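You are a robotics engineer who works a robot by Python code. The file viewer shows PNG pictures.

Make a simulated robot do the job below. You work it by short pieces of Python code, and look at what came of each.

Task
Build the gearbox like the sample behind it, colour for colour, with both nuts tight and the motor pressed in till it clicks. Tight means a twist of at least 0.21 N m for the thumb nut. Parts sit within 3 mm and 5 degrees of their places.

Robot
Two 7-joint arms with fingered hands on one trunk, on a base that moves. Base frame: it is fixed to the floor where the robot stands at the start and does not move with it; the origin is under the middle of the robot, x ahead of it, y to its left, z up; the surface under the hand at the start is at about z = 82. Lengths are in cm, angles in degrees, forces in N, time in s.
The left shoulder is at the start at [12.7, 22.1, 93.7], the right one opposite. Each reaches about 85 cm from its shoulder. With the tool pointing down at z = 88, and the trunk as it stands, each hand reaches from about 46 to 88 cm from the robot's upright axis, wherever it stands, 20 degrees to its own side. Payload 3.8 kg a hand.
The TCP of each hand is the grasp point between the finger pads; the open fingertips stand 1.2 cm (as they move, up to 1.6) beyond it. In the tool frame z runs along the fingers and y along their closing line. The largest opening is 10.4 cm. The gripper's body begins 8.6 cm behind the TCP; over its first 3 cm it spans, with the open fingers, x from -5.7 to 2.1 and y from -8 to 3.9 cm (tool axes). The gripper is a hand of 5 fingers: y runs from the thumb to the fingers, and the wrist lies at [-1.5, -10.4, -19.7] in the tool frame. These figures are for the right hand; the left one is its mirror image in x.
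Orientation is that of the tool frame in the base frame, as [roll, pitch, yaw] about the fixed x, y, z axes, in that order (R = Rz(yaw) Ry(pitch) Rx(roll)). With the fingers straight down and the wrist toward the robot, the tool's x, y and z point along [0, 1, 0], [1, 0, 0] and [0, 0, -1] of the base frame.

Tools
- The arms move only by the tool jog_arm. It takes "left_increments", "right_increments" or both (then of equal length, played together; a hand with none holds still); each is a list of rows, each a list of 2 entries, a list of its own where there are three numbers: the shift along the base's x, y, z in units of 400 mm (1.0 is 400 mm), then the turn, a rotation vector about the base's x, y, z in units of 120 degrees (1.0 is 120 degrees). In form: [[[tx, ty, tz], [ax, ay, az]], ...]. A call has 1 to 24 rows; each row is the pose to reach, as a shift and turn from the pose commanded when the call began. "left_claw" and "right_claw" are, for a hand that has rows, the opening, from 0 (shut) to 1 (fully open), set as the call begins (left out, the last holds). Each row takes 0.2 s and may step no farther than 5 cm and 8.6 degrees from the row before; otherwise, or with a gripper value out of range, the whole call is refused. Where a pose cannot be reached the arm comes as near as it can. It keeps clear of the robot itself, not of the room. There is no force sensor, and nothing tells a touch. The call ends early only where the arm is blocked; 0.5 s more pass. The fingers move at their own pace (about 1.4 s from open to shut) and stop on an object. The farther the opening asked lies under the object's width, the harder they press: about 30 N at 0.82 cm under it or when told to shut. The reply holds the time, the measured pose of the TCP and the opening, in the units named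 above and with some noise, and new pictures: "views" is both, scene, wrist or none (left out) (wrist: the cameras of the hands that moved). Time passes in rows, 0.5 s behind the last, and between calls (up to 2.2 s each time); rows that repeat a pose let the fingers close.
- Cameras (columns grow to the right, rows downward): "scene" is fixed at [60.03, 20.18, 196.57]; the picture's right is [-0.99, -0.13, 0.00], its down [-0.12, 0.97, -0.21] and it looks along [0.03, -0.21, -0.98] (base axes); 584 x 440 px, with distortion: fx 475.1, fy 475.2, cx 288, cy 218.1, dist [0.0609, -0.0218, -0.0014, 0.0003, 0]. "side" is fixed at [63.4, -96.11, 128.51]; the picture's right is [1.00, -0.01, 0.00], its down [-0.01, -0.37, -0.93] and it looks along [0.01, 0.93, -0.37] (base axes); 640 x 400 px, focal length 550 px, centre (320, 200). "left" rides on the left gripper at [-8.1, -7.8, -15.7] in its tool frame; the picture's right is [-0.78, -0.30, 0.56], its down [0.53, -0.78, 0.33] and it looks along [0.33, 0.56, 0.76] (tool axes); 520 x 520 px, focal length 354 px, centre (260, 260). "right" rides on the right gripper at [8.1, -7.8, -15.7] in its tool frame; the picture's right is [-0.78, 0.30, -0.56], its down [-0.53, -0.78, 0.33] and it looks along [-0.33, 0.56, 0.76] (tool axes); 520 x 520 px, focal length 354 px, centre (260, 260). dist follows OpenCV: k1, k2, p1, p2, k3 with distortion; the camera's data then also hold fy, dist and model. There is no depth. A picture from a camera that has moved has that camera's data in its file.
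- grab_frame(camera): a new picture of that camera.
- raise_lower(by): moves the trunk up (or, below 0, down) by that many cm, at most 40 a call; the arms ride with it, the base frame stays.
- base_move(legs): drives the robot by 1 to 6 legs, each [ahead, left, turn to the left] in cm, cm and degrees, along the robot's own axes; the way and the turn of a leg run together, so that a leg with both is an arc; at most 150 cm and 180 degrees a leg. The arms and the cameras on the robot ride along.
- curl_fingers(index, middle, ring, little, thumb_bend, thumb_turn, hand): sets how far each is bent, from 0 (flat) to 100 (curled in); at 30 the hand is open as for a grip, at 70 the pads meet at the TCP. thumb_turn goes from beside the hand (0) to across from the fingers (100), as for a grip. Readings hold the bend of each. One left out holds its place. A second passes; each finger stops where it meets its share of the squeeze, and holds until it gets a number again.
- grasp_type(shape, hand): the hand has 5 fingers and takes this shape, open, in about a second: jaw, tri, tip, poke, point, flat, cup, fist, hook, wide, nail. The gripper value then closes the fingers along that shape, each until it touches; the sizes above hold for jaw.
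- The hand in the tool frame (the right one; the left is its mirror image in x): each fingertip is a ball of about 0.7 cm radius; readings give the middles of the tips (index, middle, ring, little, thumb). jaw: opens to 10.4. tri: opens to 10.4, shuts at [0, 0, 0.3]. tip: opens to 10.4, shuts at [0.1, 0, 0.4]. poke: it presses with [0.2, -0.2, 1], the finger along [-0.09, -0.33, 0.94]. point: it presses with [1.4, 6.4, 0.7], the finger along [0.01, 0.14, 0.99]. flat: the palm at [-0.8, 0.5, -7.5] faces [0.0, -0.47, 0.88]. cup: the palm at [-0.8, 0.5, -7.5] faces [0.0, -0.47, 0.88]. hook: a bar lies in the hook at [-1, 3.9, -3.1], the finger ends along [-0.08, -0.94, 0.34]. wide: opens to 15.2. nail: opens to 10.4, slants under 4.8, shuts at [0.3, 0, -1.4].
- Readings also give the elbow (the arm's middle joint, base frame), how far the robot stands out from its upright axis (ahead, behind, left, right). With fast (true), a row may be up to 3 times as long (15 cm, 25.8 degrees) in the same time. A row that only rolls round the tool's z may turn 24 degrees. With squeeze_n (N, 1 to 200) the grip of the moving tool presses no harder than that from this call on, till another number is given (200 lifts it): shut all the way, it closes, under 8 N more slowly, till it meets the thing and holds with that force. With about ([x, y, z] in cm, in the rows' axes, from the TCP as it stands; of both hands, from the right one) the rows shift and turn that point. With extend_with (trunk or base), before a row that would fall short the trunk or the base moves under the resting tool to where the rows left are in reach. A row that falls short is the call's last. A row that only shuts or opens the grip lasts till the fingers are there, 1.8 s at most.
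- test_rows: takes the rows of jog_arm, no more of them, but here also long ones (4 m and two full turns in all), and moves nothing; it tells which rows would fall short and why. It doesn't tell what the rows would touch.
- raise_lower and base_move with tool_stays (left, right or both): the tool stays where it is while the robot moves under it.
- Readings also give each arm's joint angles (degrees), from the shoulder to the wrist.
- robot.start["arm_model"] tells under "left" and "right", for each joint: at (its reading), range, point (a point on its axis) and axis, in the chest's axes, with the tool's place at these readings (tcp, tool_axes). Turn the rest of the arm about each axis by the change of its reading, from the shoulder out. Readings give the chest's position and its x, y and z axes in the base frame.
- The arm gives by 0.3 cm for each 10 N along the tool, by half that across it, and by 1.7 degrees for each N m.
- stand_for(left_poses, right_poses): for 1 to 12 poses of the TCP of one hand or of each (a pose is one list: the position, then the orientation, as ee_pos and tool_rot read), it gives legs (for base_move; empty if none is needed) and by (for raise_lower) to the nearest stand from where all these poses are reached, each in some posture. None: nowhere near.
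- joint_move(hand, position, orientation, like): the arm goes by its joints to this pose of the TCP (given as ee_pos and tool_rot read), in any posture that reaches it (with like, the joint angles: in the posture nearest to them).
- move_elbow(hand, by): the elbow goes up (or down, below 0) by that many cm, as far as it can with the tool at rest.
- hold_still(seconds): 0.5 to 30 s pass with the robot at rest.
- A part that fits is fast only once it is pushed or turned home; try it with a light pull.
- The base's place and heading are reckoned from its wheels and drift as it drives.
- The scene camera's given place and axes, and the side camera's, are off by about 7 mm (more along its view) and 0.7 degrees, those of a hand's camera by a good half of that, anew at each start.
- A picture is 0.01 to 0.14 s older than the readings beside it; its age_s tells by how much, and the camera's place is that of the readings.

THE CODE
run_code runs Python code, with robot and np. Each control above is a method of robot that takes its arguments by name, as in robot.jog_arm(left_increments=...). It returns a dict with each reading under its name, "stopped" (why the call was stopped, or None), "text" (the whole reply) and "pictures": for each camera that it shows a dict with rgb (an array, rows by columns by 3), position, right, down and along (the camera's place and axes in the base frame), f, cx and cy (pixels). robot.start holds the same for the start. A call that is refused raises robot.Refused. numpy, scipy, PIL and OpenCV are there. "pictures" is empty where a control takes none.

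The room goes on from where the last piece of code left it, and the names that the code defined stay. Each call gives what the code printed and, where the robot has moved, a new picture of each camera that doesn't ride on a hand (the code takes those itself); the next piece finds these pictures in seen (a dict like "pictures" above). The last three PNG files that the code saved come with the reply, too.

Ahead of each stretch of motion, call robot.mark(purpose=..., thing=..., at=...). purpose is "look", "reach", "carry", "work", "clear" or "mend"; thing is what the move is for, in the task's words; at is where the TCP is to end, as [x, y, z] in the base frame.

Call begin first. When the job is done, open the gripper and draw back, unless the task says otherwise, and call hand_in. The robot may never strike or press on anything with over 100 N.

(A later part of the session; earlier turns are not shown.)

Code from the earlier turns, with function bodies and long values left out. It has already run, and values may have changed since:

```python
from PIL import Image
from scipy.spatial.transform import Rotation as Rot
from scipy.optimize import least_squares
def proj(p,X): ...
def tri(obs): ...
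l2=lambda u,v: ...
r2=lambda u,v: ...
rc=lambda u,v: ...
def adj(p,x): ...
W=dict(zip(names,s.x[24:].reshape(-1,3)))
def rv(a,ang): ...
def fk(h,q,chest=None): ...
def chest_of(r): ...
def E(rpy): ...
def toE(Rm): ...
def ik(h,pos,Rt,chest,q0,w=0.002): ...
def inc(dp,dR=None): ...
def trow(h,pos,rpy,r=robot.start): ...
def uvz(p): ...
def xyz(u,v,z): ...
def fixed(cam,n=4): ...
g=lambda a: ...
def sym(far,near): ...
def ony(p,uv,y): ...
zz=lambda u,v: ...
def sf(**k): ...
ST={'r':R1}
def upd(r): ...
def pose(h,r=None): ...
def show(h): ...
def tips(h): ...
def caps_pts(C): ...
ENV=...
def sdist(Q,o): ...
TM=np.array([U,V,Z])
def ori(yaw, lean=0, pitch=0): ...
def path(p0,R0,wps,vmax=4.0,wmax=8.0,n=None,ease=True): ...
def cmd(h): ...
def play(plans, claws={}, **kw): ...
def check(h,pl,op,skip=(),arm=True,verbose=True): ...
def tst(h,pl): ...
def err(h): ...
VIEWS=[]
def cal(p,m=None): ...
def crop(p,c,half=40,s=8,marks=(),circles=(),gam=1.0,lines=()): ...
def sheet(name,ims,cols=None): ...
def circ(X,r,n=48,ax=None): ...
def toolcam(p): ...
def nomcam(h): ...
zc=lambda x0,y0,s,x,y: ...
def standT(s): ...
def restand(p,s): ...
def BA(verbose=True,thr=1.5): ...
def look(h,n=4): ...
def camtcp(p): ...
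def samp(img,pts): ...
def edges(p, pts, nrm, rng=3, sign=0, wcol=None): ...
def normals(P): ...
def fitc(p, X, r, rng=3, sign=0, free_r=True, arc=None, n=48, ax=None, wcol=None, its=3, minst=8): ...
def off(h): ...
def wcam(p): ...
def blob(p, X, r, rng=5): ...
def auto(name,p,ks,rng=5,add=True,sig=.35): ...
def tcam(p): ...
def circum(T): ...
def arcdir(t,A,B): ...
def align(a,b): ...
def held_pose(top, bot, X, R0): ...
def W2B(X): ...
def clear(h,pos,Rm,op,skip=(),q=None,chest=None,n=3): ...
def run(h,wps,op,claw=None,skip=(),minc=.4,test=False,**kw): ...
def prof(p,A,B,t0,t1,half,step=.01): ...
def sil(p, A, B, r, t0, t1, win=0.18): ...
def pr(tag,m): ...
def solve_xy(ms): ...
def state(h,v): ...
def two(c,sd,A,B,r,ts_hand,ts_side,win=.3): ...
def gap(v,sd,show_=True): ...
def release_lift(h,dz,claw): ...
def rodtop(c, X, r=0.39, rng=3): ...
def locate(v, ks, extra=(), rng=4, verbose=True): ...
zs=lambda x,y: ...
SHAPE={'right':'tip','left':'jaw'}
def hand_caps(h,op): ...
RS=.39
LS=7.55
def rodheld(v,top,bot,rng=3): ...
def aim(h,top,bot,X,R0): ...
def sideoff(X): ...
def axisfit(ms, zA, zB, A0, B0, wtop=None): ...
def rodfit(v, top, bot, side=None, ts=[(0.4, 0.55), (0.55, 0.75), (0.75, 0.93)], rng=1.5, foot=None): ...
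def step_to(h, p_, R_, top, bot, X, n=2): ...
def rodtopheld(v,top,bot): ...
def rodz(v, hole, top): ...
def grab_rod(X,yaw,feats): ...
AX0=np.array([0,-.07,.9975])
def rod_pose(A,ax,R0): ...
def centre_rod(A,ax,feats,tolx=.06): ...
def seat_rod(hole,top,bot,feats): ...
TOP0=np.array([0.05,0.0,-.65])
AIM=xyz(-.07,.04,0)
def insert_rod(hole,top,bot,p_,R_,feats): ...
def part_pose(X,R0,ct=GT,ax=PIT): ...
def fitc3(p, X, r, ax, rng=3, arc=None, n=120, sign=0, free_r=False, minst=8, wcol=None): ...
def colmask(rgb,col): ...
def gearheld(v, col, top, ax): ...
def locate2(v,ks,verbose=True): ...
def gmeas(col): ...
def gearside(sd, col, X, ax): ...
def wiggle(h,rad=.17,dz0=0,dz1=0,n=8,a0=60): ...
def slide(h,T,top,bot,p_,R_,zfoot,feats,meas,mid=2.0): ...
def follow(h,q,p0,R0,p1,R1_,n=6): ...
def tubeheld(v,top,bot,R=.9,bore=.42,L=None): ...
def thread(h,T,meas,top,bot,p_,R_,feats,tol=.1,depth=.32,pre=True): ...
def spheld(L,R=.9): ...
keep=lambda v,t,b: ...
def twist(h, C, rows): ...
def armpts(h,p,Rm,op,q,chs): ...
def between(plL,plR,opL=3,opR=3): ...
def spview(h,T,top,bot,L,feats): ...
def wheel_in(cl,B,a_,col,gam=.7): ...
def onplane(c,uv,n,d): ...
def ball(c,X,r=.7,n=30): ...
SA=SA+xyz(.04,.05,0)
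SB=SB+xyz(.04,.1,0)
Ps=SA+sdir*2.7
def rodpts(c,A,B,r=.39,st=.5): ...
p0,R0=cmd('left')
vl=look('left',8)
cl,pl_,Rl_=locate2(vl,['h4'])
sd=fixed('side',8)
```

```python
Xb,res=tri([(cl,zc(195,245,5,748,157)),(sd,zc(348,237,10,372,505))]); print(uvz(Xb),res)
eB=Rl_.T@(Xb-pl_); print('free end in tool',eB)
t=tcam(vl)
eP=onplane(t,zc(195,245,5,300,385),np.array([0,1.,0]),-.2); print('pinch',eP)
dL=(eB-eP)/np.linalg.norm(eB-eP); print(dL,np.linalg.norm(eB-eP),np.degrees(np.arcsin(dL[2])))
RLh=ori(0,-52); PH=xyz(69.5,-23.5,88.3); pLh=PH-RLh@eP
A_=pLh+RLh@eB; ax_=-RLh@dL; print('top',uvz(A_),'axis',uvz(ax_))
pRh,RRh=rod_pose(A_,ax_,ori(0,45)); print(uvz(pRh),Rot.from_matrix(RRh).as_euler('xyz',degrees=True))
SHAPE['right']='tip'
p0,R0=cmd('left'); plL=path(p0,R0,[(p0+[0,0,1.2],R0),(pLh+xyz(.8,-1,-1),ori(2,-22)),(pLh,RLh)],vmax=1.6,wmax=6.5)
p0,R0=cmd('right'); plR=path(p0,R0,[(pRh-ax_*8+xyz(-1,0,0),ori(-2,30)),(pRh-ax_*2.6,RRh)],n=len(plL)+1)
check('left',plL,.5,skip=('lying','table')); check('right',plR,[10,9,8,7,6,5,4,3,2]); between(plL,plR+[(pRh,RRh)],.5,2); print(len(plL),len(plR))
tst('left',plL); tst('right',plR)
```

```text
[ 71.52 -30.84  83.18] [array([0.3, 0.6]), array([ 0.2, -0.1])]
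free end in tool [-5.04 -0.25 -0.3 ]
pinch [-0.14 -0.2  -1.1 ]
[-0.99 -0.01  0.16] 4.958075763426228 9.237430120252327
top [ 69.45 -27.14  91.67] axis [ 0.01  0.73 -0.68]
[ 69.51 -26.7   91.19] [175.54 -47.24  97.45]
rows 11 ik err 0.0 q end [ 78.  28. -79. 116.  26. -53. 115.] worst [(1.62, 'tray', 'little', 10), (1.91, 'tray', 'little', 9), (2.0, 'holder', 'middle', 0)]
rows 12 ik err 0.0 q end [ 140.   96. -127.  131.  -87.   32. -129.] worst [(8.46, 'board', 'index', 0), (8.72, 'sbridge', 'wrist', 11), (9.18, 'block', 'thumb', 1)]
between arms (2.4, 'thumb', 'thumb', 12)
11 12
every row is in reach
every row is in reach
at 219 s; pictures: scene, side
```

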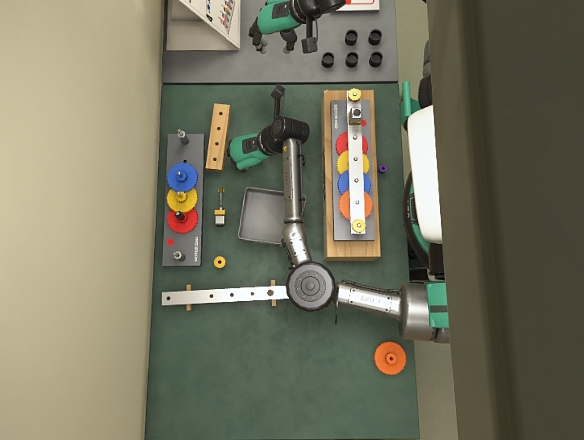

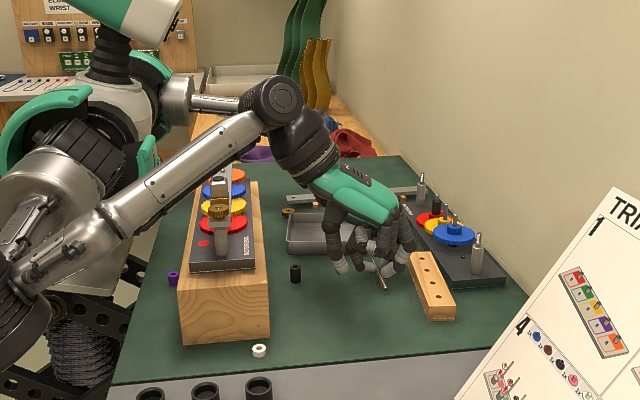

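```python
robot.mark(purpose='reach',thing='shaft',at=pRh.tolist())
upd(robot.grasp_type(shape='tip',hand='right')); SHAPE['right']='tip'; ENV.pop('lying',None)
play({'left':plL,'right':plR},{'right':.2}); show('left'); show('right'); tips('left'); tips('right')
vl=look('left',8); vr=look('right',8)
cl=wcam(vl); cr=wcam(vr)
sheet('a.png',[Image.fromarray(vl['rgb'].astype(np.uint8)),Image.fromarray(vr['rgb'].astype(np.uint8))])
sheet('b.png',[crop(cl,(300,300),70,5,[proj(cl,A_)[0]],[],.7),crop(cr,(240,320),70,5,[proj(cr,A_)[0]],[],.7)])
```

```text
left t 222.7 uvz [ 69.78 -24.32  87.41] rot [-179.9, 52.0, 97.4] open 0.36 elbow uvz [53.02 24.42 94.9 ] q [78.6, 27.5, -79.2, 115.5, 26.5, -52.1, 115.0]
right t 222.7 uvz [ 69.54 -28.77  92.79] rot [175.6, -47.1, 97.7] open 2.1 elbow uvz [ 29.08 -59.6  104.58] q [134.0, 95.6, -121.7, 130.0, -85.8, 31.3, -130.5]
[[-0.44, 0.75, -1.39], [0.96, -0.3, -5.72], [2.49, -0.48, -6.42], [3.66, -0.62, -6.98], [-0.33, -1.17, -1.67]] [75.0, 99.0, 100.0, 100.0, 50.0, 100.0]
[[0.01, 1.7, 0.43], [-0.84, -0.4, -4.64], [-2.5, -0.79, -5.54], [-3.58, -0.76, -6.19], [0.02, -1.9, 0.22]] [62.0, 93.0, 95.0, 96.0, 63.0, 100.0]
at 223 s; pictures: scene, side, a.png, b.png
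```

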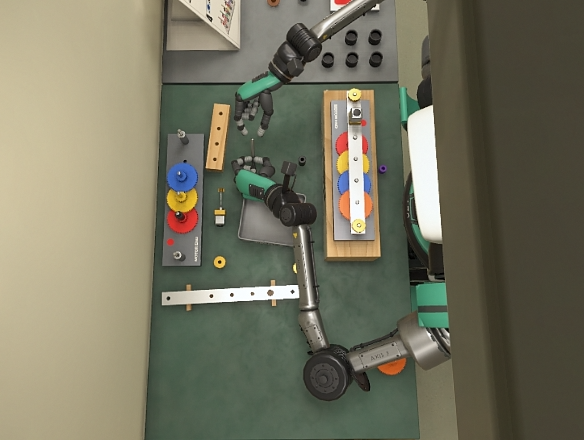

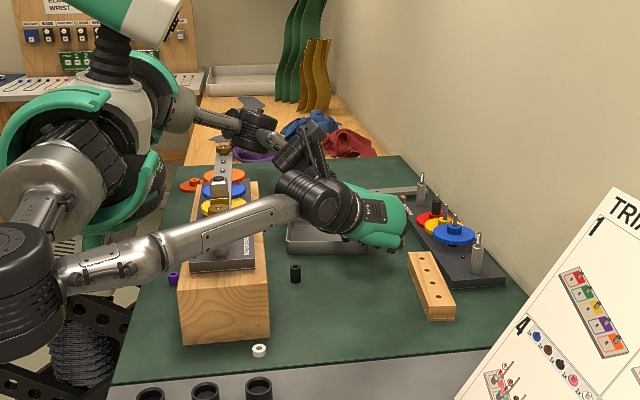

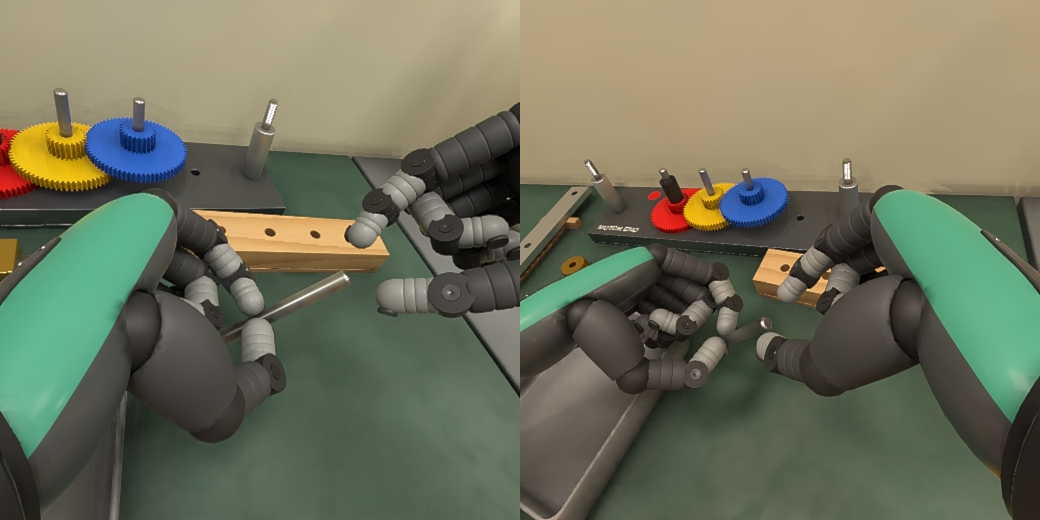

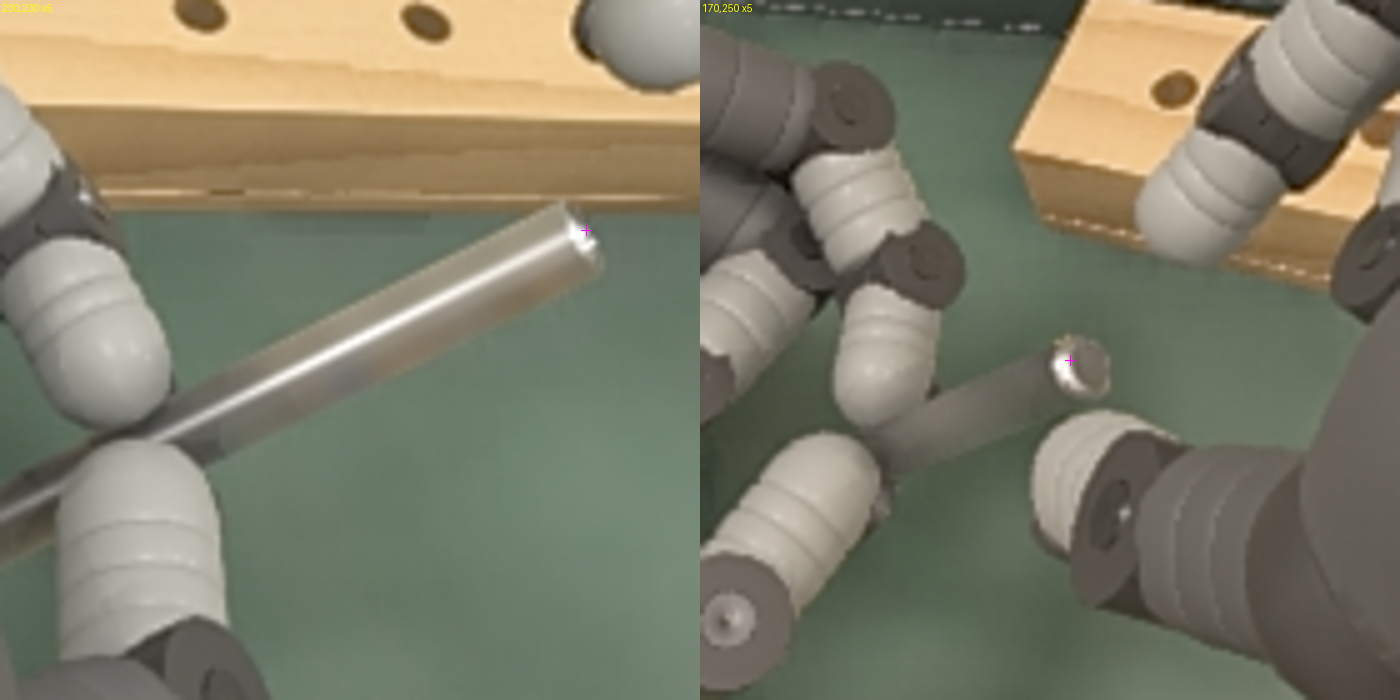

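```python
def loc_holes(v,ks):
    return locate2(v,ks)
cl,pl_,Rl_=locate2(vl,['h4']); cr,pr_,Rr_=locate2(vr,['h4'])
ims=[]
for c in (cl,cr):
    for k in ['t3','studB','h4']:
        ims.append(crop(c,proj(c,W[k])[0],14,10,[proj(c,W[k])[0]],[proj(c,circ(W[k],.39,20))],.7))
sheet('b.png',ims,3)
def rod2(cl,cr,A,ax,show_=True,ts=((.05,.2),(.2,.45))):
    # top end and axis of the shaft from two cameras
    for it in range(3):
        obs=[]
        f=fitc(cr,A+ax*.1,RS,rng=2,free_r=False,arc=(arcdir(cr,A+ax*3,A),105),minst=3,ax=ax); uvr=proj(cr,f['X']-ax*.1)[0]
        ms=[(c,sil(c,A,A+ax*LS,RS,a,b,.1)) for c in (cl,cr) for a,b in ts]
        # the end as seen from the side
        s=np.arange(-.5,.5,.01); n=ms[0][1]['n']; I=np.mean([np.sqrt(samp(cl['rgb'],proj(cl,A+np.outer(s,ax)+n*o))) for o in (-.2,-.1,0,.1,.2)],0)
        def fn(x):
            A2=A+x[:3]; a2=ax+x[3:]; a2/=np.linalg.norm(a2)
            return np.r_[(proj(cr,A2)[0]-uvr)/.3,[(m['n']@(A2+a2*LS*m['t']-m['X'])-m['d'])/.02 for c,m in ms],(proj(cl,A2)[0]-uvl)/1.0,x[3:]/.1]
        s_=least_squares(fn,np.zeros(6),loss='soft_l1',f_scale=2); A=A+s_.x[:3]; ax=ax+s_.x[3:]; ax/=np.linalg.norm(ax)
    print('res',np.round(s_.fun,1),[round(m['r'],2) for c,m in ms])
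    return A,ax
uvl=zc(230,230,5,586,233)
A1,res=tri([(cl,uvl),(cr,zc(170,250,5,386,368))]); print(uvz(A1),res)
A2,ax2=rod2(cl,cr,A1,ax_); print(uvz(A2),uvz(ax2),'in right tool',Rr_.T@(A2-pr_),Rr_.T@ax2)
sheet('a.png',[crop(cl,(320,290),50,7,[proj(cl,A2)[0]],[rodpts(cl,A2,A2+ax2*5),proj(cl,circ(A2+ax2*.1,RS,20,ax2))],.7),crop(cr,(240,320),50,7,[proj(cr,A2)[0]],[rodpts(cr,A2,A2+ax2*5),proj(cr,circ(A2+ax2*.1,RS,20,ax2))],.7)])
```

```text
located [ 69.87 -24.2   87.4 ] true-cmd [ 0.17  0.07 -0.11] rot [-0.03 -0.12 -0.07] res 0.03
located [ 69.59 -28.68  92.77] true-cmd [ 0.1  -0.07 -0.18] rot [-0.17  0.05  0.29] res 0.03
[ 69.67 -27.3   91.43] [array([0.1, 0.5]), array([ 0. , -0.4])]
res [ 0.4  0.4  0.6 -0.2 -4.8  0.8 -0.1  0.7  0.  -0.  -0. ] [np.float64(0.4), np.float64(0.4), np.float64(0.4), np.float64(0.41)]
[ 69.7  -27.34  91.37] [ 0.02  0.74 -0.67] in right tool [-0.11 -0.03  1.94] [ 0.01 -0.05  1.  ]
at 223 s; pictures: b.png, a.png
```

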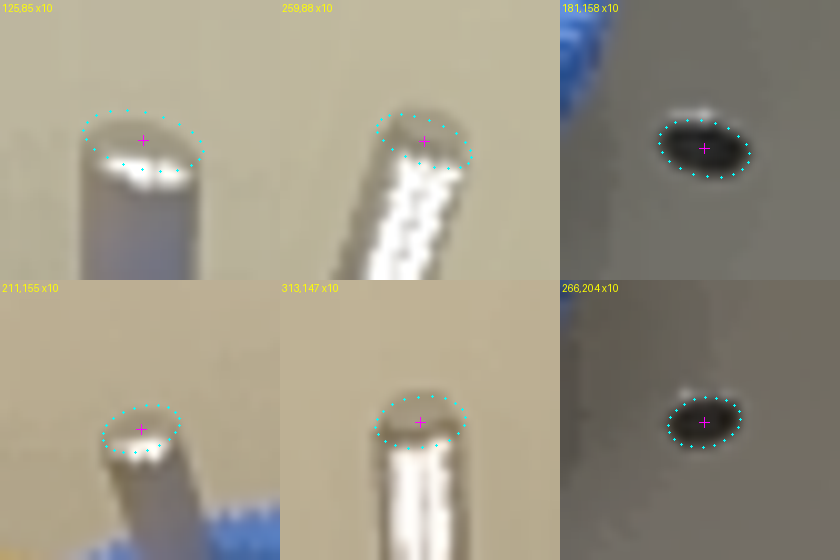

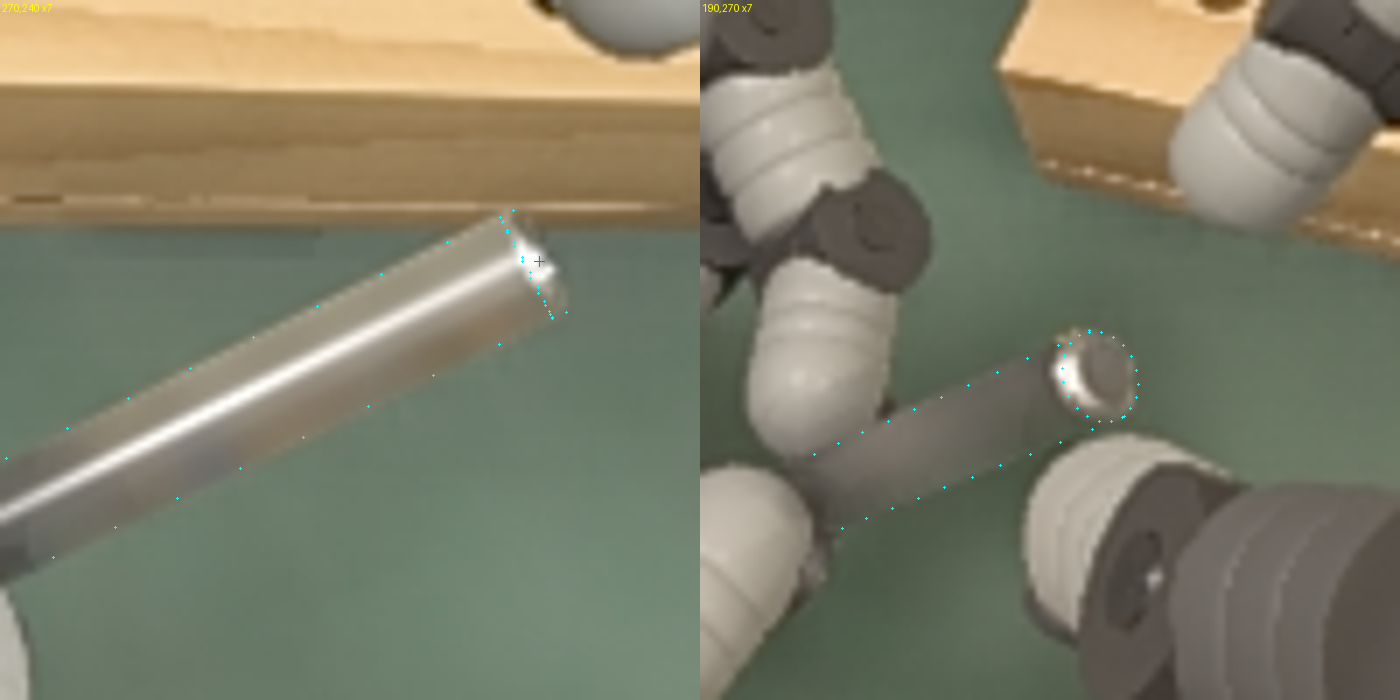

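```python
A3=(A1+A2)/2
p1,R1=rod_pose(A3,ax2,Rr_); p0,R0=cmd('right'); tg=(p0+p1-pr_,R1@Rr_.T@R0)
play({'right':path(p0,R0,[tg],n=4)})
def handmeas(A,ax):
    global uvl
    vr=look('right',8); vl=look('left',8); cl,pl_,Rl_=locate2(vl,['h4'],verbose=False); cr,pr_,Rr_=locate2(vr,['h4'])
    uvl=zc(230,230,5,586,233)
    f=fitc(cr,A+ax*.1,RS,rng=3,free_r=False,arc=(arcdir(cr,A+ax*3,A),105),minst=3,ax=ax); A,res=tri([(cl,uvl),(cr,proj(cr,f['X']-ax*.1)[0])]); print(res)
    e=Rr_.T@(A+ax*.97-pr_)-(TOP0+AX0*.97); print('off',e,'axis',Rr_.T@ax)
    T=np.array(ST['r']['right_fingertips']); Ti=pr_+Rr_@np.array([.03,1.72,.4]); Tt=pr_+Rr_@np.array([.03,-1.85,.25])
    sheet('a.png',[crop(cl,(335,285),50,7,[proj(cl,A)[0],proj(cl,Ti)[0],proj(cl,Tt)[0]],[rodpts(cl,A,A+ax*5),ball(cl,Ti),ball(cl,Tt)],.7),crop(cr,(260,310),50,7,[proj(cr,A)[0],proj(cr,Ti)[0],proj(cr,Tt)[0]],[rodpts(cr,A,A+ax*5),proj(cr,circ(A+ax*.1,RS,20,ax)),ball(cr,Ti),ball(cr,Tt)],.7)])
    return A,e,cl,cr,pr_,Rr_
A4,e,cl,cr,pr_,Rr_=handmeas(A3,ax2); tips('right')
```

```text
located [ 69.71 -26.82  91.03] true-cmd [ 0.07 -0.02 -0.09] rot [0.14 0.34 0.04] res 0.02
[array([0.1, 0.5]), array([ 0.1, -0.4])]
off [-0.09  0.03  0.03] axis [-0.01 -0.07  1.  ]
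[[0.01, 1.7, 0.43], [-0.84, -0.4, -4.64], [-2.5, -0.79, -5.54], [-3.58, -0.76, -6.19], [0.02, -1.9, 0.22]] [62.0, 93.0, 95.0, 96.0, 63.0, 100.0]
at 224 s; pictures: scene, side, a.png
```

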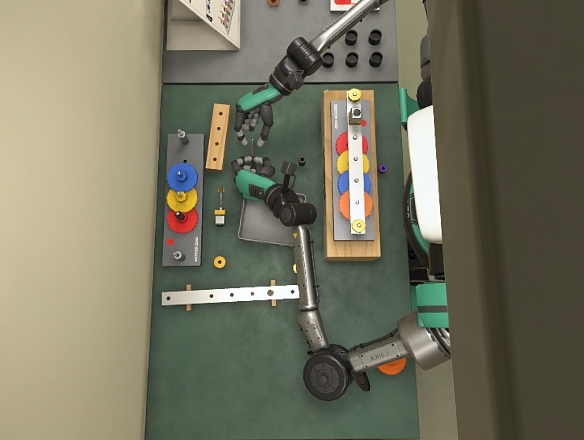

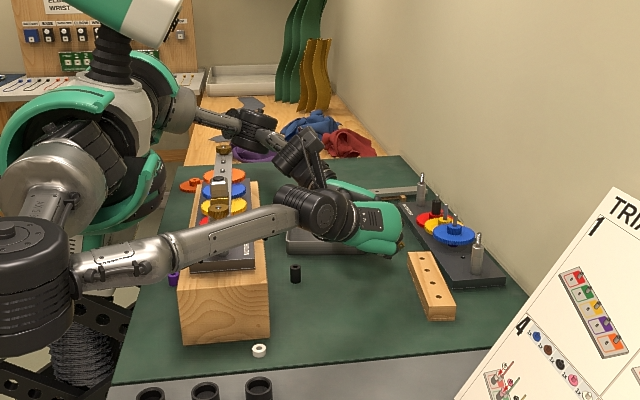

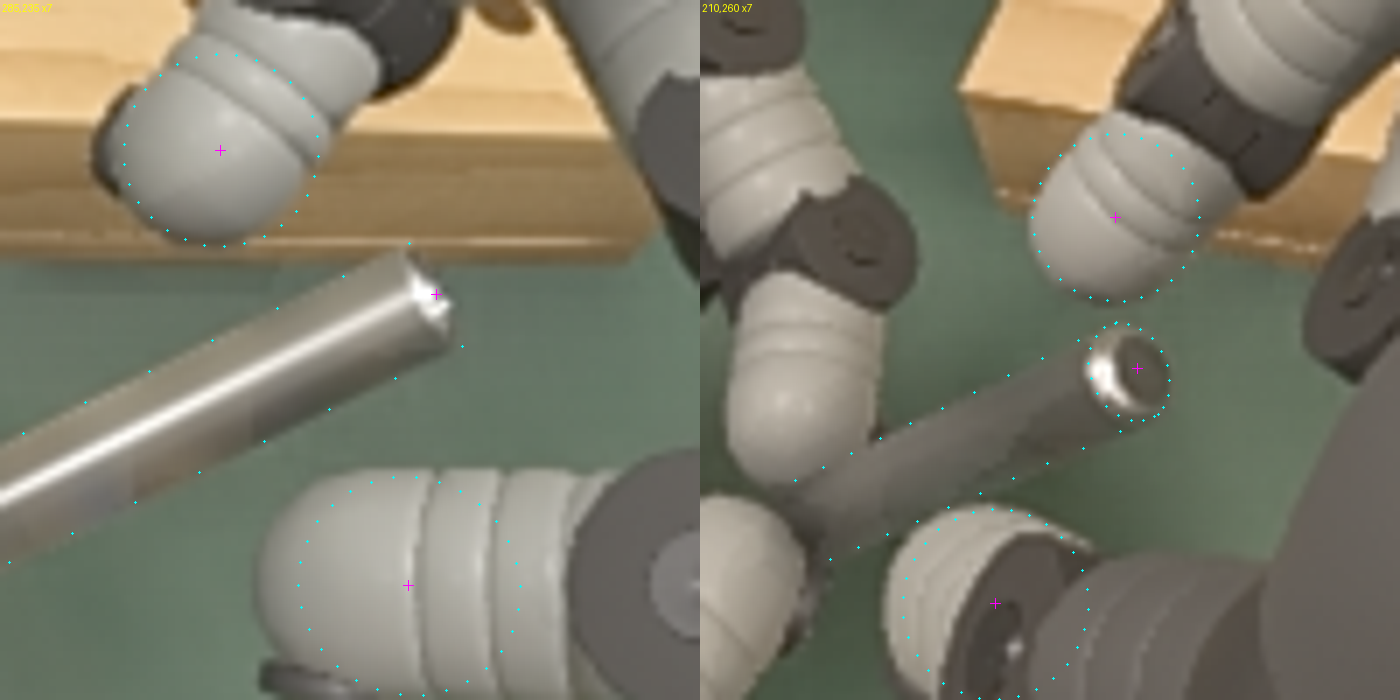

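```python
p0,R0=cmd('right'); play({'right':[(p0+Rr_@[1.2*e[0],0,0],R0)]})
A4,e,cl,cr,pr_,Rr_=handmeas(A4,ax2)
```

```text
located [ 69.64 -26.95  91.03] true-cmd [-0.01 -0.07 -0.01] rot [ 0.19  0.28 -0.06] res 0.03
[array([-0., -0.]), array([-0. ,  0.1])]
off [0.02 0.11 0.13] axis [-0.01 -0.07  1.  ]
at 224 s; pictures: scene, side, a.png
```

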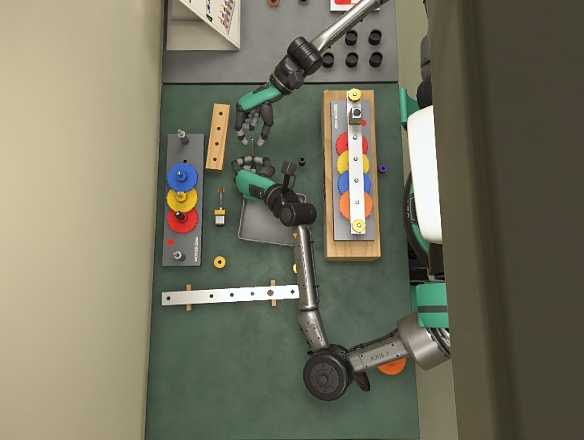

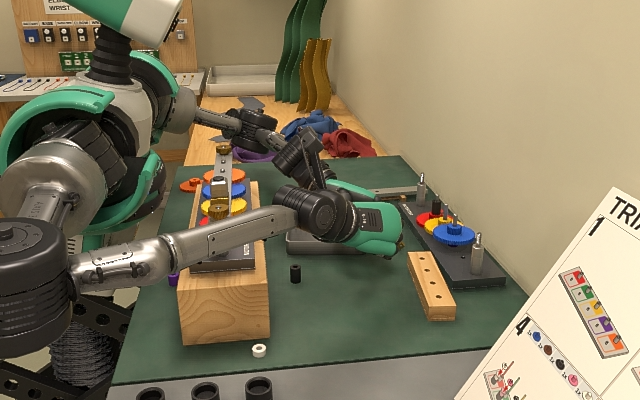

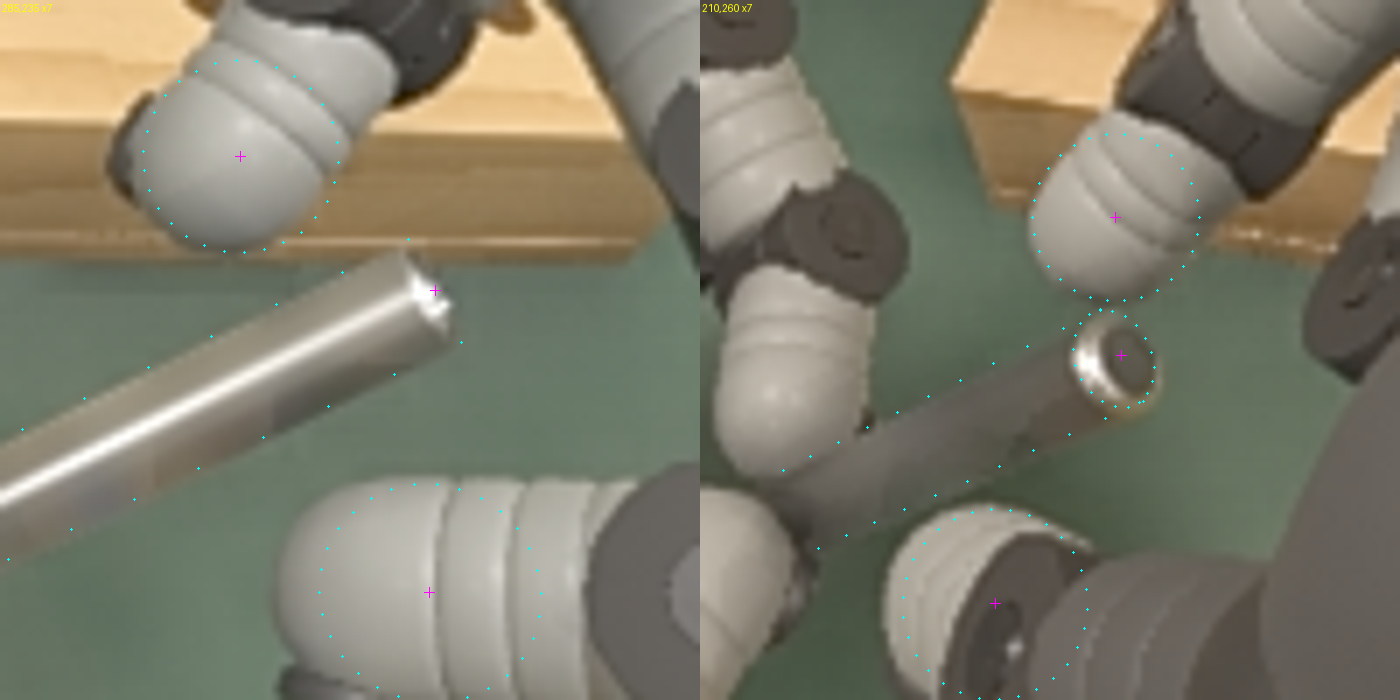

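```python
play({'right':[cmd('right')]},{'right':0},squeeze_n=7); show('right'); tips('right'); tips('left')
A4,e,cl,cr,pr_,Rr_=handmeas(A4,ax2)
```

```text
right t 225.7 uvz [ 69.66 -26.93  91.01] rot [175.1, -48.2, 97.1] open 0.01 elbow uvz [ 29.92 -59.94 105.01] q [131.0, 93.3, -123.6, 131.6, -95.2, 25.6, -121.4]
[[0.16, 0.81, 0.52], [-0.88, -0.36, -5.19], [-2.45, -0.68, -6.0], [-3.52, -0.63, -6.66], [0.03, -0.93, 0.36]] [66.0, 96.0, 98.0, 99.0, 69.0, 100.0]
[[-0.44, 0.75, -1.39], [0.96, -0.3, -5.72], [2.49, -0.48, -6.42], [3.66, -0.62, -6.98], [-0.31, -1.07, -1.51]] [76.0, 99.0, 100.0, 100.0, 50.0, 100.0]
located [ 69.63 -26.93  91.02] true-cmd [-0.02 -0.05 -0.01] rot [ 0.18  0.3  -0.02] res 0.03
[array([-0., -0.]), array([0. , 0.1])]
off [-0.04  0.14  0.11] axis [-0.01 -0.07  1.  ]
at 226 s; pictures: scene, side, a.png
```

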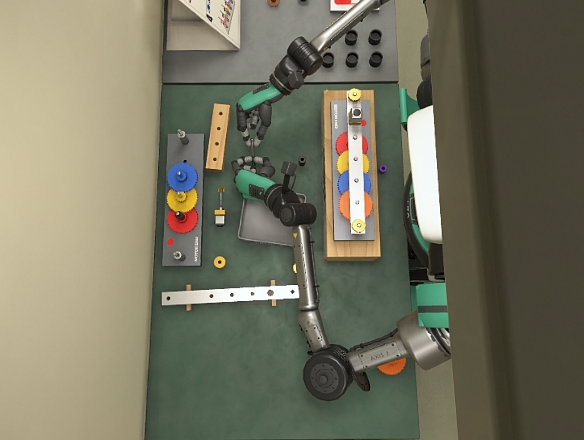

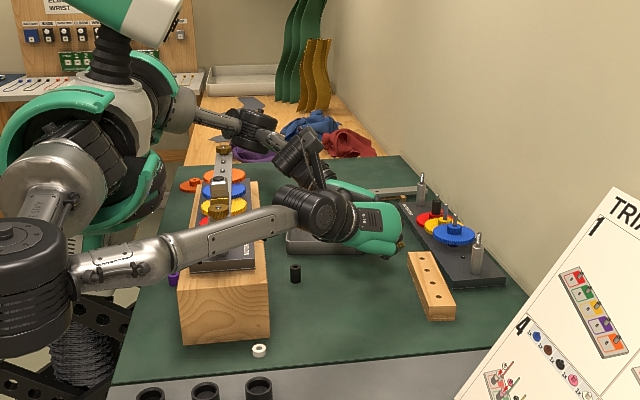

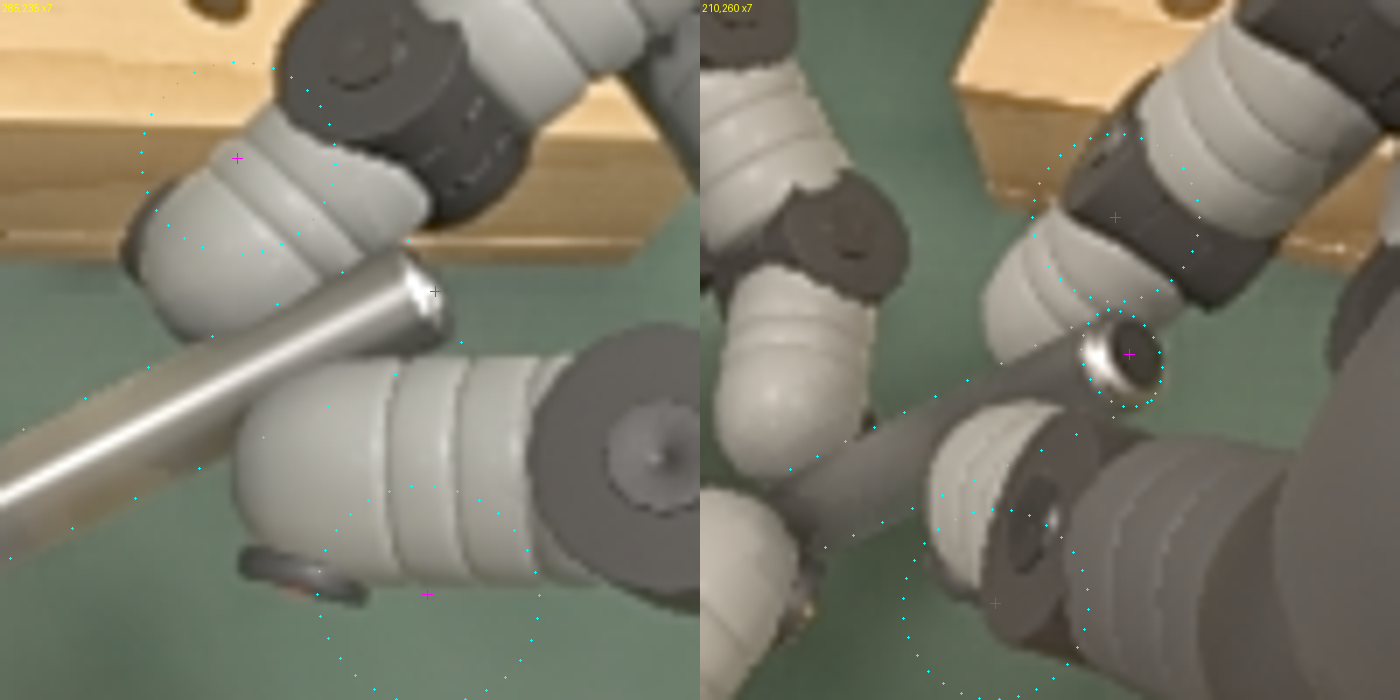

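```python
idx=[i for i,v in enumerate(VIEWS) if v['h']=='right' and 'tips' in v and v['tips'][1][2]<-3 and v['tips'][0][1]-v['tips'][4][1]<2.3]
for i in idx: print(i,VIEWS[i]['tips'][0],VIEWS[i]['tips'][4],np.round(uvz(VIEWS[i]['tcp'][0]),1))
sel=idx[::max(1,len(idx)//7)][:7]+[idx[-1]]
t0=tcam(VIEWS[idx[-1]])
sheet('a.png',[crop(tcam(VIEWS[i]),(262,316),24,7,[proj(t0,TOP0)[0]],[],.7) for i in sel],4); print(sel)
```

```text
22 [0.19 0.85 0.36] [-0.05 -1.04  0.31] [ 79.1 -29.4  89.3]
25 [0.26 0.67 0.43] [-0.03 -1.    0.22] [ 79.1 -29.7  89.3]
26 [0.09 0.62 0.43] [-0.03 -1.    0.22] [ 79.1 -29.5  92.8]
27 [0.09 0.62 0.43] [ 0.26 -1.04  0.28] [ 87.  -10.2  91.7]
28 [0.09 0.62 0.43] [ 0.26 -1.04  0.28] [ 87.2 -10.2  91.2]
29 [0.1  0.69 0.43] [ 0.06 -1.01  0.19] [ 87.  -10.2  90.7]
30 [0.1  0.69 0.43] [ 0.06 -1.01  0.19] [ 87.1 -10.3  91. ]
31 [0.1  0.69 0.43] [ 0.06 -1.01  0.19] [ 86.9 -10.3  90.9]
32 [0.18 0.69 0.43] [-0.08 -0.98  0.22] [ 86.9 -10.3  90.5]
33 [0.18 0.69 0.43] [ 0.   -0.89  0.22] [ 87.  -10.2  89.2]
34 [0.18 0.69 0.43] [ 0.1  -0.85  0.21] [ 87.  -10.2  89.1]
35 [0.18 0.69 0.43] [ 0.13 -1.04  0.22] [ 87.1 -10.3  89.4]
40 [0.18 0.22 0.2 ] [-0.17 -0.42  0.09] [ 78.7 -33.7  89.3]
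45 [0.07 0.81 0.4 ] [ 0.   -1.01  0.21] [ 78.2 -32.4  89.2]
46 [0.22 0.63 0.38] [-0.01 -1.06  0.24] [ 78.2 -32.6  90.4]
47 [0.22 0.63 0.38] [ 0.17 -1.06  0.3 ] [ 78.2 -32.3  92.7]
48 [0.22 0.63 0.38] [ 0.17 -1.06  0.3 ] [ 86.9 -15.   91.4]
49 [0.22 0.63 0.38] [ 0.17 -1.06  0.3 ] [ 86.9 -15.   90.8]
50 [0.22 0.63 0.38] [ 0.17 -1.06  0.3 ] [ 86.8 -15.   90.4]
51 [0.02 0.8  0.43] [ 0.11 -1.    0.39] [ 87.  -14.9  89.2]
55 [0.08 0.68 0.37] [ 0.02 -1.12  0.32] [ 78.1 -37.   89.3]
56 [0.19 0.79 0.47] [ 0.02 -1.12  0.32] [ 78.3 -36.9  92.8]
57 [0.19 0.79 0.47] [ 0.11 -1.07  0.26] [ 87.  -20.1  91.6]
58 [0.19 0.79 0.47] [ 0.11 -1.07  0.26] [ 87.1 -19.9  91. ]
59 [0.19 0.79 0.47] [ 0.11 -1.07  0.26] [ 87.1 -20.   90.9]
60 [0.19 0.79 0.47] [ 0.09 -1.06  0.14] [ 87.  -20.   90.8]
61 [0.19 0.79 0.47] [ 0.09 -1.06  0.14] [ 87.  -20.   90.9]
62 [0.19 0.79 0.47] [ 0.09 -1.06  0.14] [ 87.  -19.8  91. ]
63 [0.19 0.79 0.47] [ 0.09 -1.06  0.14] [ 86.8 -19.9  91. ]
64 [0.19 0.79 0.47] [ 0.09 -1.06  0.14] [ 87.  -20.1  90.5]
65 [0.19 0.79 0.47] [ 0.09 -1.06  0.14] [ 86.9 -19.9  89.3]
163 [0.16 0.81 0.52] [ 0.03 -0.93  0.36] [ 69.7 -26.9  91. ]
[22, 28, 32, 40, 48, 55, 59, 163]
at 226 s; pictures: a.png
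```

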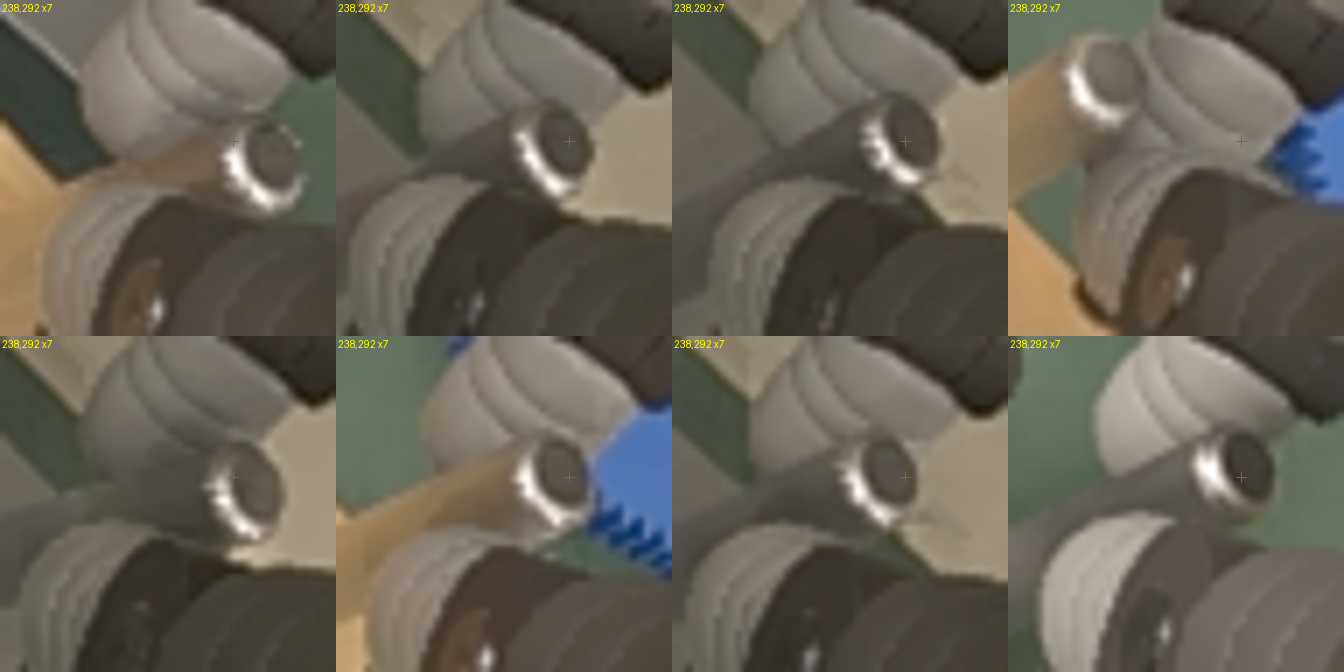

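```python
robot.mark(purpose='clear',thing='shaft',at=cmd('left')[0].tolist())
play({'left':[cmd('left')]},{'left':.25}); tips('left'); tips('right')
vl=look('left',6); vr=look('right',6); cl,pl_,Rl_=locate2(vl,['h4']); cr,pr_,Rr_=locate2(vr,['h4'])
sheet('a.png',[crop(cl,(310,300),90,4,[],[],.7),crop(cr,(250,330),90,4,[],[],.7)])
```

```text
[[-0.25, 2.13, -1.38], [0.84, -0.44, -4.8], [2.52, -0.69, -5.56], [3.62, -0.98, -6.19], [-0.31, -2.09, -1.53]] [71.0, 93.0, 95.0, 97.0, 50.0, 100.0]
[[0.16, 0.81, 0.52], [-0.85, -0.17, -5.82], [-2.44, -0.49, -6.49], [-3.72, -0.64, -6.97], [0.04, -1.06, 0.31]] [67.0, 100.0, 100.0, 100.0, 69.0, 100.0]
located [ 69.87 -24.19  87.4 ] true-cmd [ 0.17  0.09 -0.11] rot [ 0.   -0.11 -0.07] res 0.03
located [ 69.64 -26.93  91.02] true-cmd [-0.01 -0.06 -0.02] rot [ 0.17  0.28 -0.03] res 0.03
at 227 s; pictures: scene, side, a.png
```

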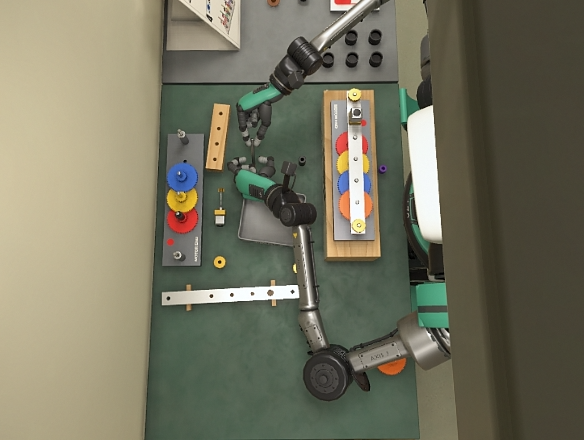

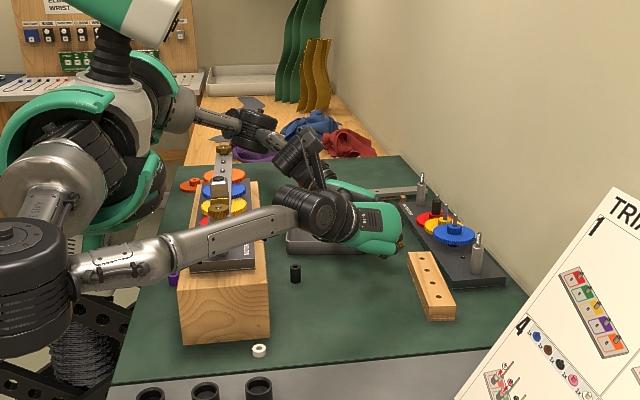

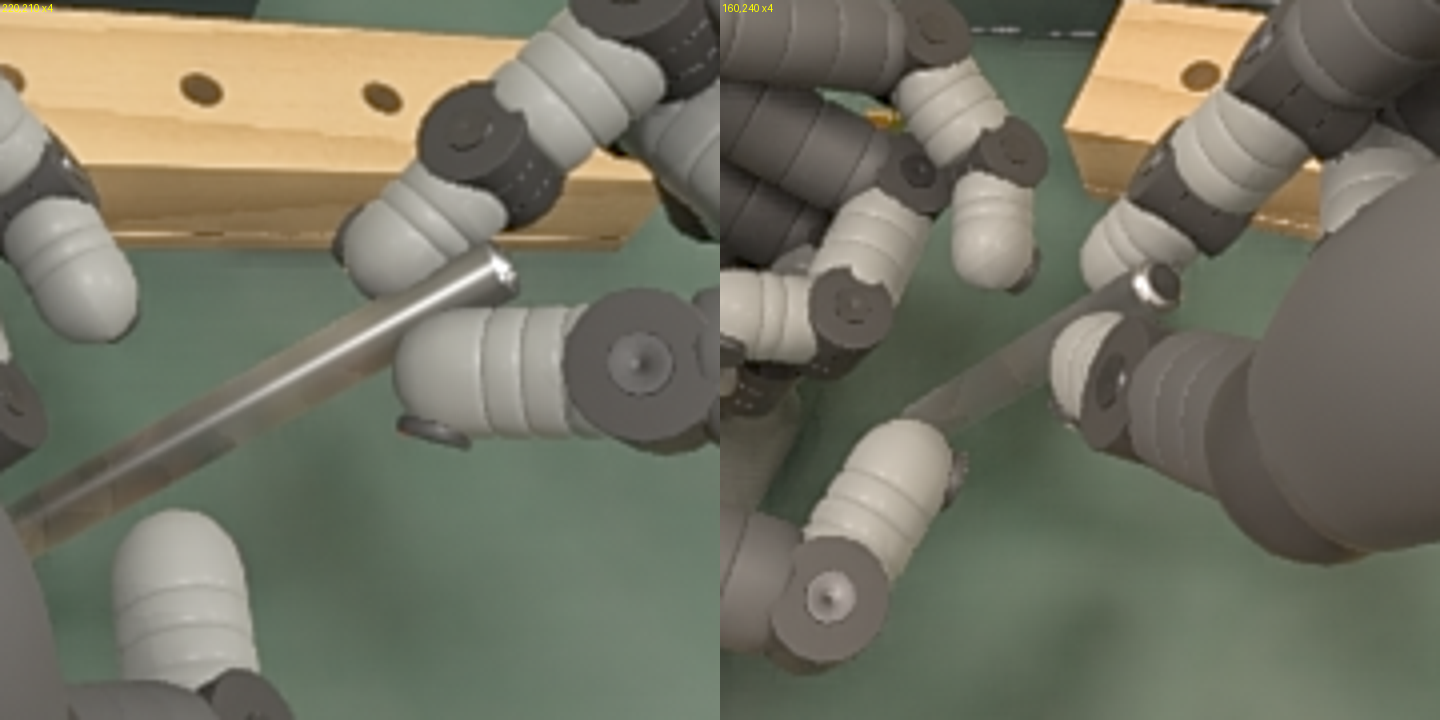

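```python
top=np.array([.03,.1,-.55]); 
Xf=tri([(cl,zc(220,210,4,210,420)),(cl,zc(220,210,4,210,420))]) if False else None
A5,ax5=A4,ax2
ms=[(c,sil(c,A5,A5+ax5*LS,RS,a,b,.2)) for c,(a,b) in [(cl,(.3,.45)),(cl,(.5,.7)),(cr,(.4,.6))]]
def fn(x):
    a2=ax5+x; a2/=np.linalg.norm(a2); return np.r_[[(m['n']@(A5+a2*LS*m['t']-m['X'])-m['d'])/.02 for c,m in ms],x/.05]
s_=least_squares(fn,np.zeros(3)); a2=ax5+s_.x; a2/=np.linalg.norm(a2); print([round(m['d'],2) for c,m in ms],Rr_.T@a2)
bot=top+(Rr_.T@a2)*LS
H4=W['h4']; pT,RT=aim('right',top,bot,H4+AIM+[0,0,.7],ori(15))
p0,R0=cmd('right')
plR=path(p0,R0,[(p0+xyz(0,-1.3,1.5),ori(0,34)),(xyz(73,-27.5,94.5),ori(6,10)),(xyz(82,-25.8,93.8),RT),(pT+[0,0,1.2],RT),(pT,RT)],vmax=2.6,wmax=6.5)
p0,R0=cmd('left')
plL=path(p0,R0,[(p0-R0[:,2]*2.5,R0),(xyz(68,-15,91),ori(-8,-25))],n=9)
check('right',plR,.5); check('left',plL,2.6); between(plL,plR,2.6,.5)
print([np.round(uvz(p+R@bot),1).tolist() for p,R in plR]); tst('right',plR)
print('foot clear',min(min(sdist(((p+R@bot)@TM.T)[None],o)[0] for k,o in ENV.items() if k!='plate') for p,R in plR))
```

```text
[np.float64(0.1), np.float64(0.2), np.float64(0.21)] [-0.06 -0.09  0.99]
rows 14 ik err 0.0 q end [ 128.   46. -115.   93.  -96.   44. -141.] worst [(3.31, 'wall', 'middle', 12), (3.31, 'wall', 'middle', 13), (4.31, 'studB', 'thumb', 11)]
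rows 9 ik err 0.0 q end [ 97.  36. -79. 123.  55. -70.  90.] worst [(2.53, 'tray', 'little', 0), (3.4, 'tray', 'little', 1), (4.03, 'tray', 'little', 2)]
between arms (3.3, 'index', 'index', 0)
[[69.5, -22.7, 86.2], [69.2, -23.9, 86.4], [69.1, -24.7, 86.6], [69.3, -25.4, 86.8], [70.1, -26.1, 87.2], [71.1, -26.6, 87.5], [72.4, -26.8, 87.6], [74.4, -26.7, 87.5], [77.2, -26.5, 87.3], [80.1, -26.2, 87.0], [82.7, -25.6, 86.7], [85.6, -24.8, 86.4], [86.7, -24.5, 85.8], [86.7, -24.5, 84.7]]
every row is in reach
foot clear 1.1585552062623217
at 227 s; pictures: scene, side
```

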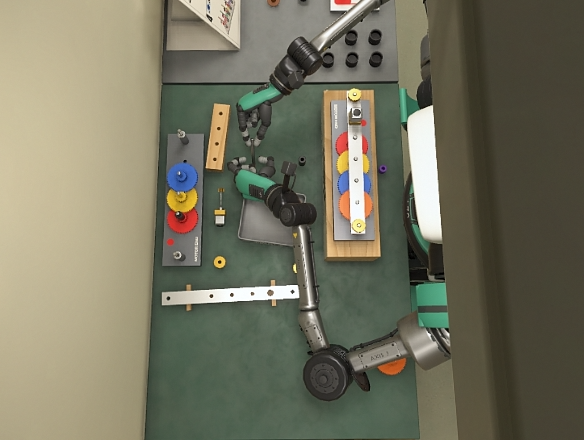

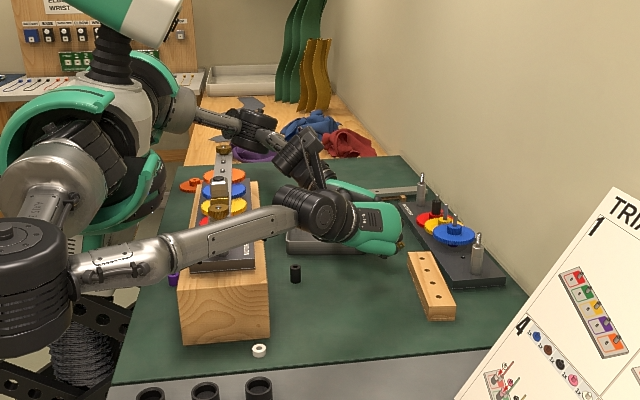

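```python
p0,R0=cmd('right')
plR=path(p0,R0,[(p0+xyz(0,-1.3,1.5),ori(0,34)),(xyz(73,-27.5,94.5),ori(6,10)),(xyz(82,-26,94.4),RT),(pT+xyz(-.3,-.5,2.1),RT)],vmax=2.6,wmax=6.5)
robot.mark(purpose='carry',thing='shaft',at=pT.tolist())
play({'left':plL,'right':plR}); show('right'); show('left'); tips('right')
vr=look('right',8); vl=look('left',8); cl,pl_,Rl_=locate2(vl,['h4']); cr,p_,R_=locate2(vr,['h4','t3','t2'])
A=p_+R_@top; B=p_+R_@bot
sheet('a.png',[crop(cl,proj(cl,(A+B)/2)[0]+[0,10],70,5,[proj(cl,A)[0],proj(cl,B)[0]],[rodpts(cl,A,B)],.7),crop(cr,proj(cr,(A+B)/2)[0],70,5,[proj(cr,A)[0],proj(cr,B)[0]],[rodpts(cr,A,B)],.7)])
```

```text
right t 230.4 uvz [ 86.43 -25.02  93.59] rot [174.9, -3.4, 112.8] open 0.02 elbow uvz [ 49.21 -50.56 113.69] q [128.0, 47.6, -111.4, 93.0, -95.0, 47.9, -143.3]
left t 230.4 uvz [ 68.13 -15.03  91.  ] rot [-179.8, 24.9, 89.5] open 2.7 elbow uvz [ 53.65  28.17 103.4 ] q [97.2, 35.8, -79.1, 122.3, 55.7, -70.1, 89.4]
[[0.16, 0.81, 0.52], [-0.85, -0.17, -5.82], [-2.51, -0.36, -6.6], [-3.71, -0.48, -7.07], [0.04, -1.06, 0.31]] [67.0, 100.0, 100.0, 100.0, 70.0, 100.0]
located [ 68.09 -14.87  91.04] true-cmd [0.09 0.13 0.04] rot [ 0.12 -0.03 -0.09] res 0.06
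skip t2 0.61 [0.15 0.14 0.  ]
located [ 86.45 -24.84  93.56] true-cmd [ 0.12  0.17 -0.18] rot [-0.06  0.09  0.14] res 0.13
at 230 s; pictures: scene, side, a.png
```

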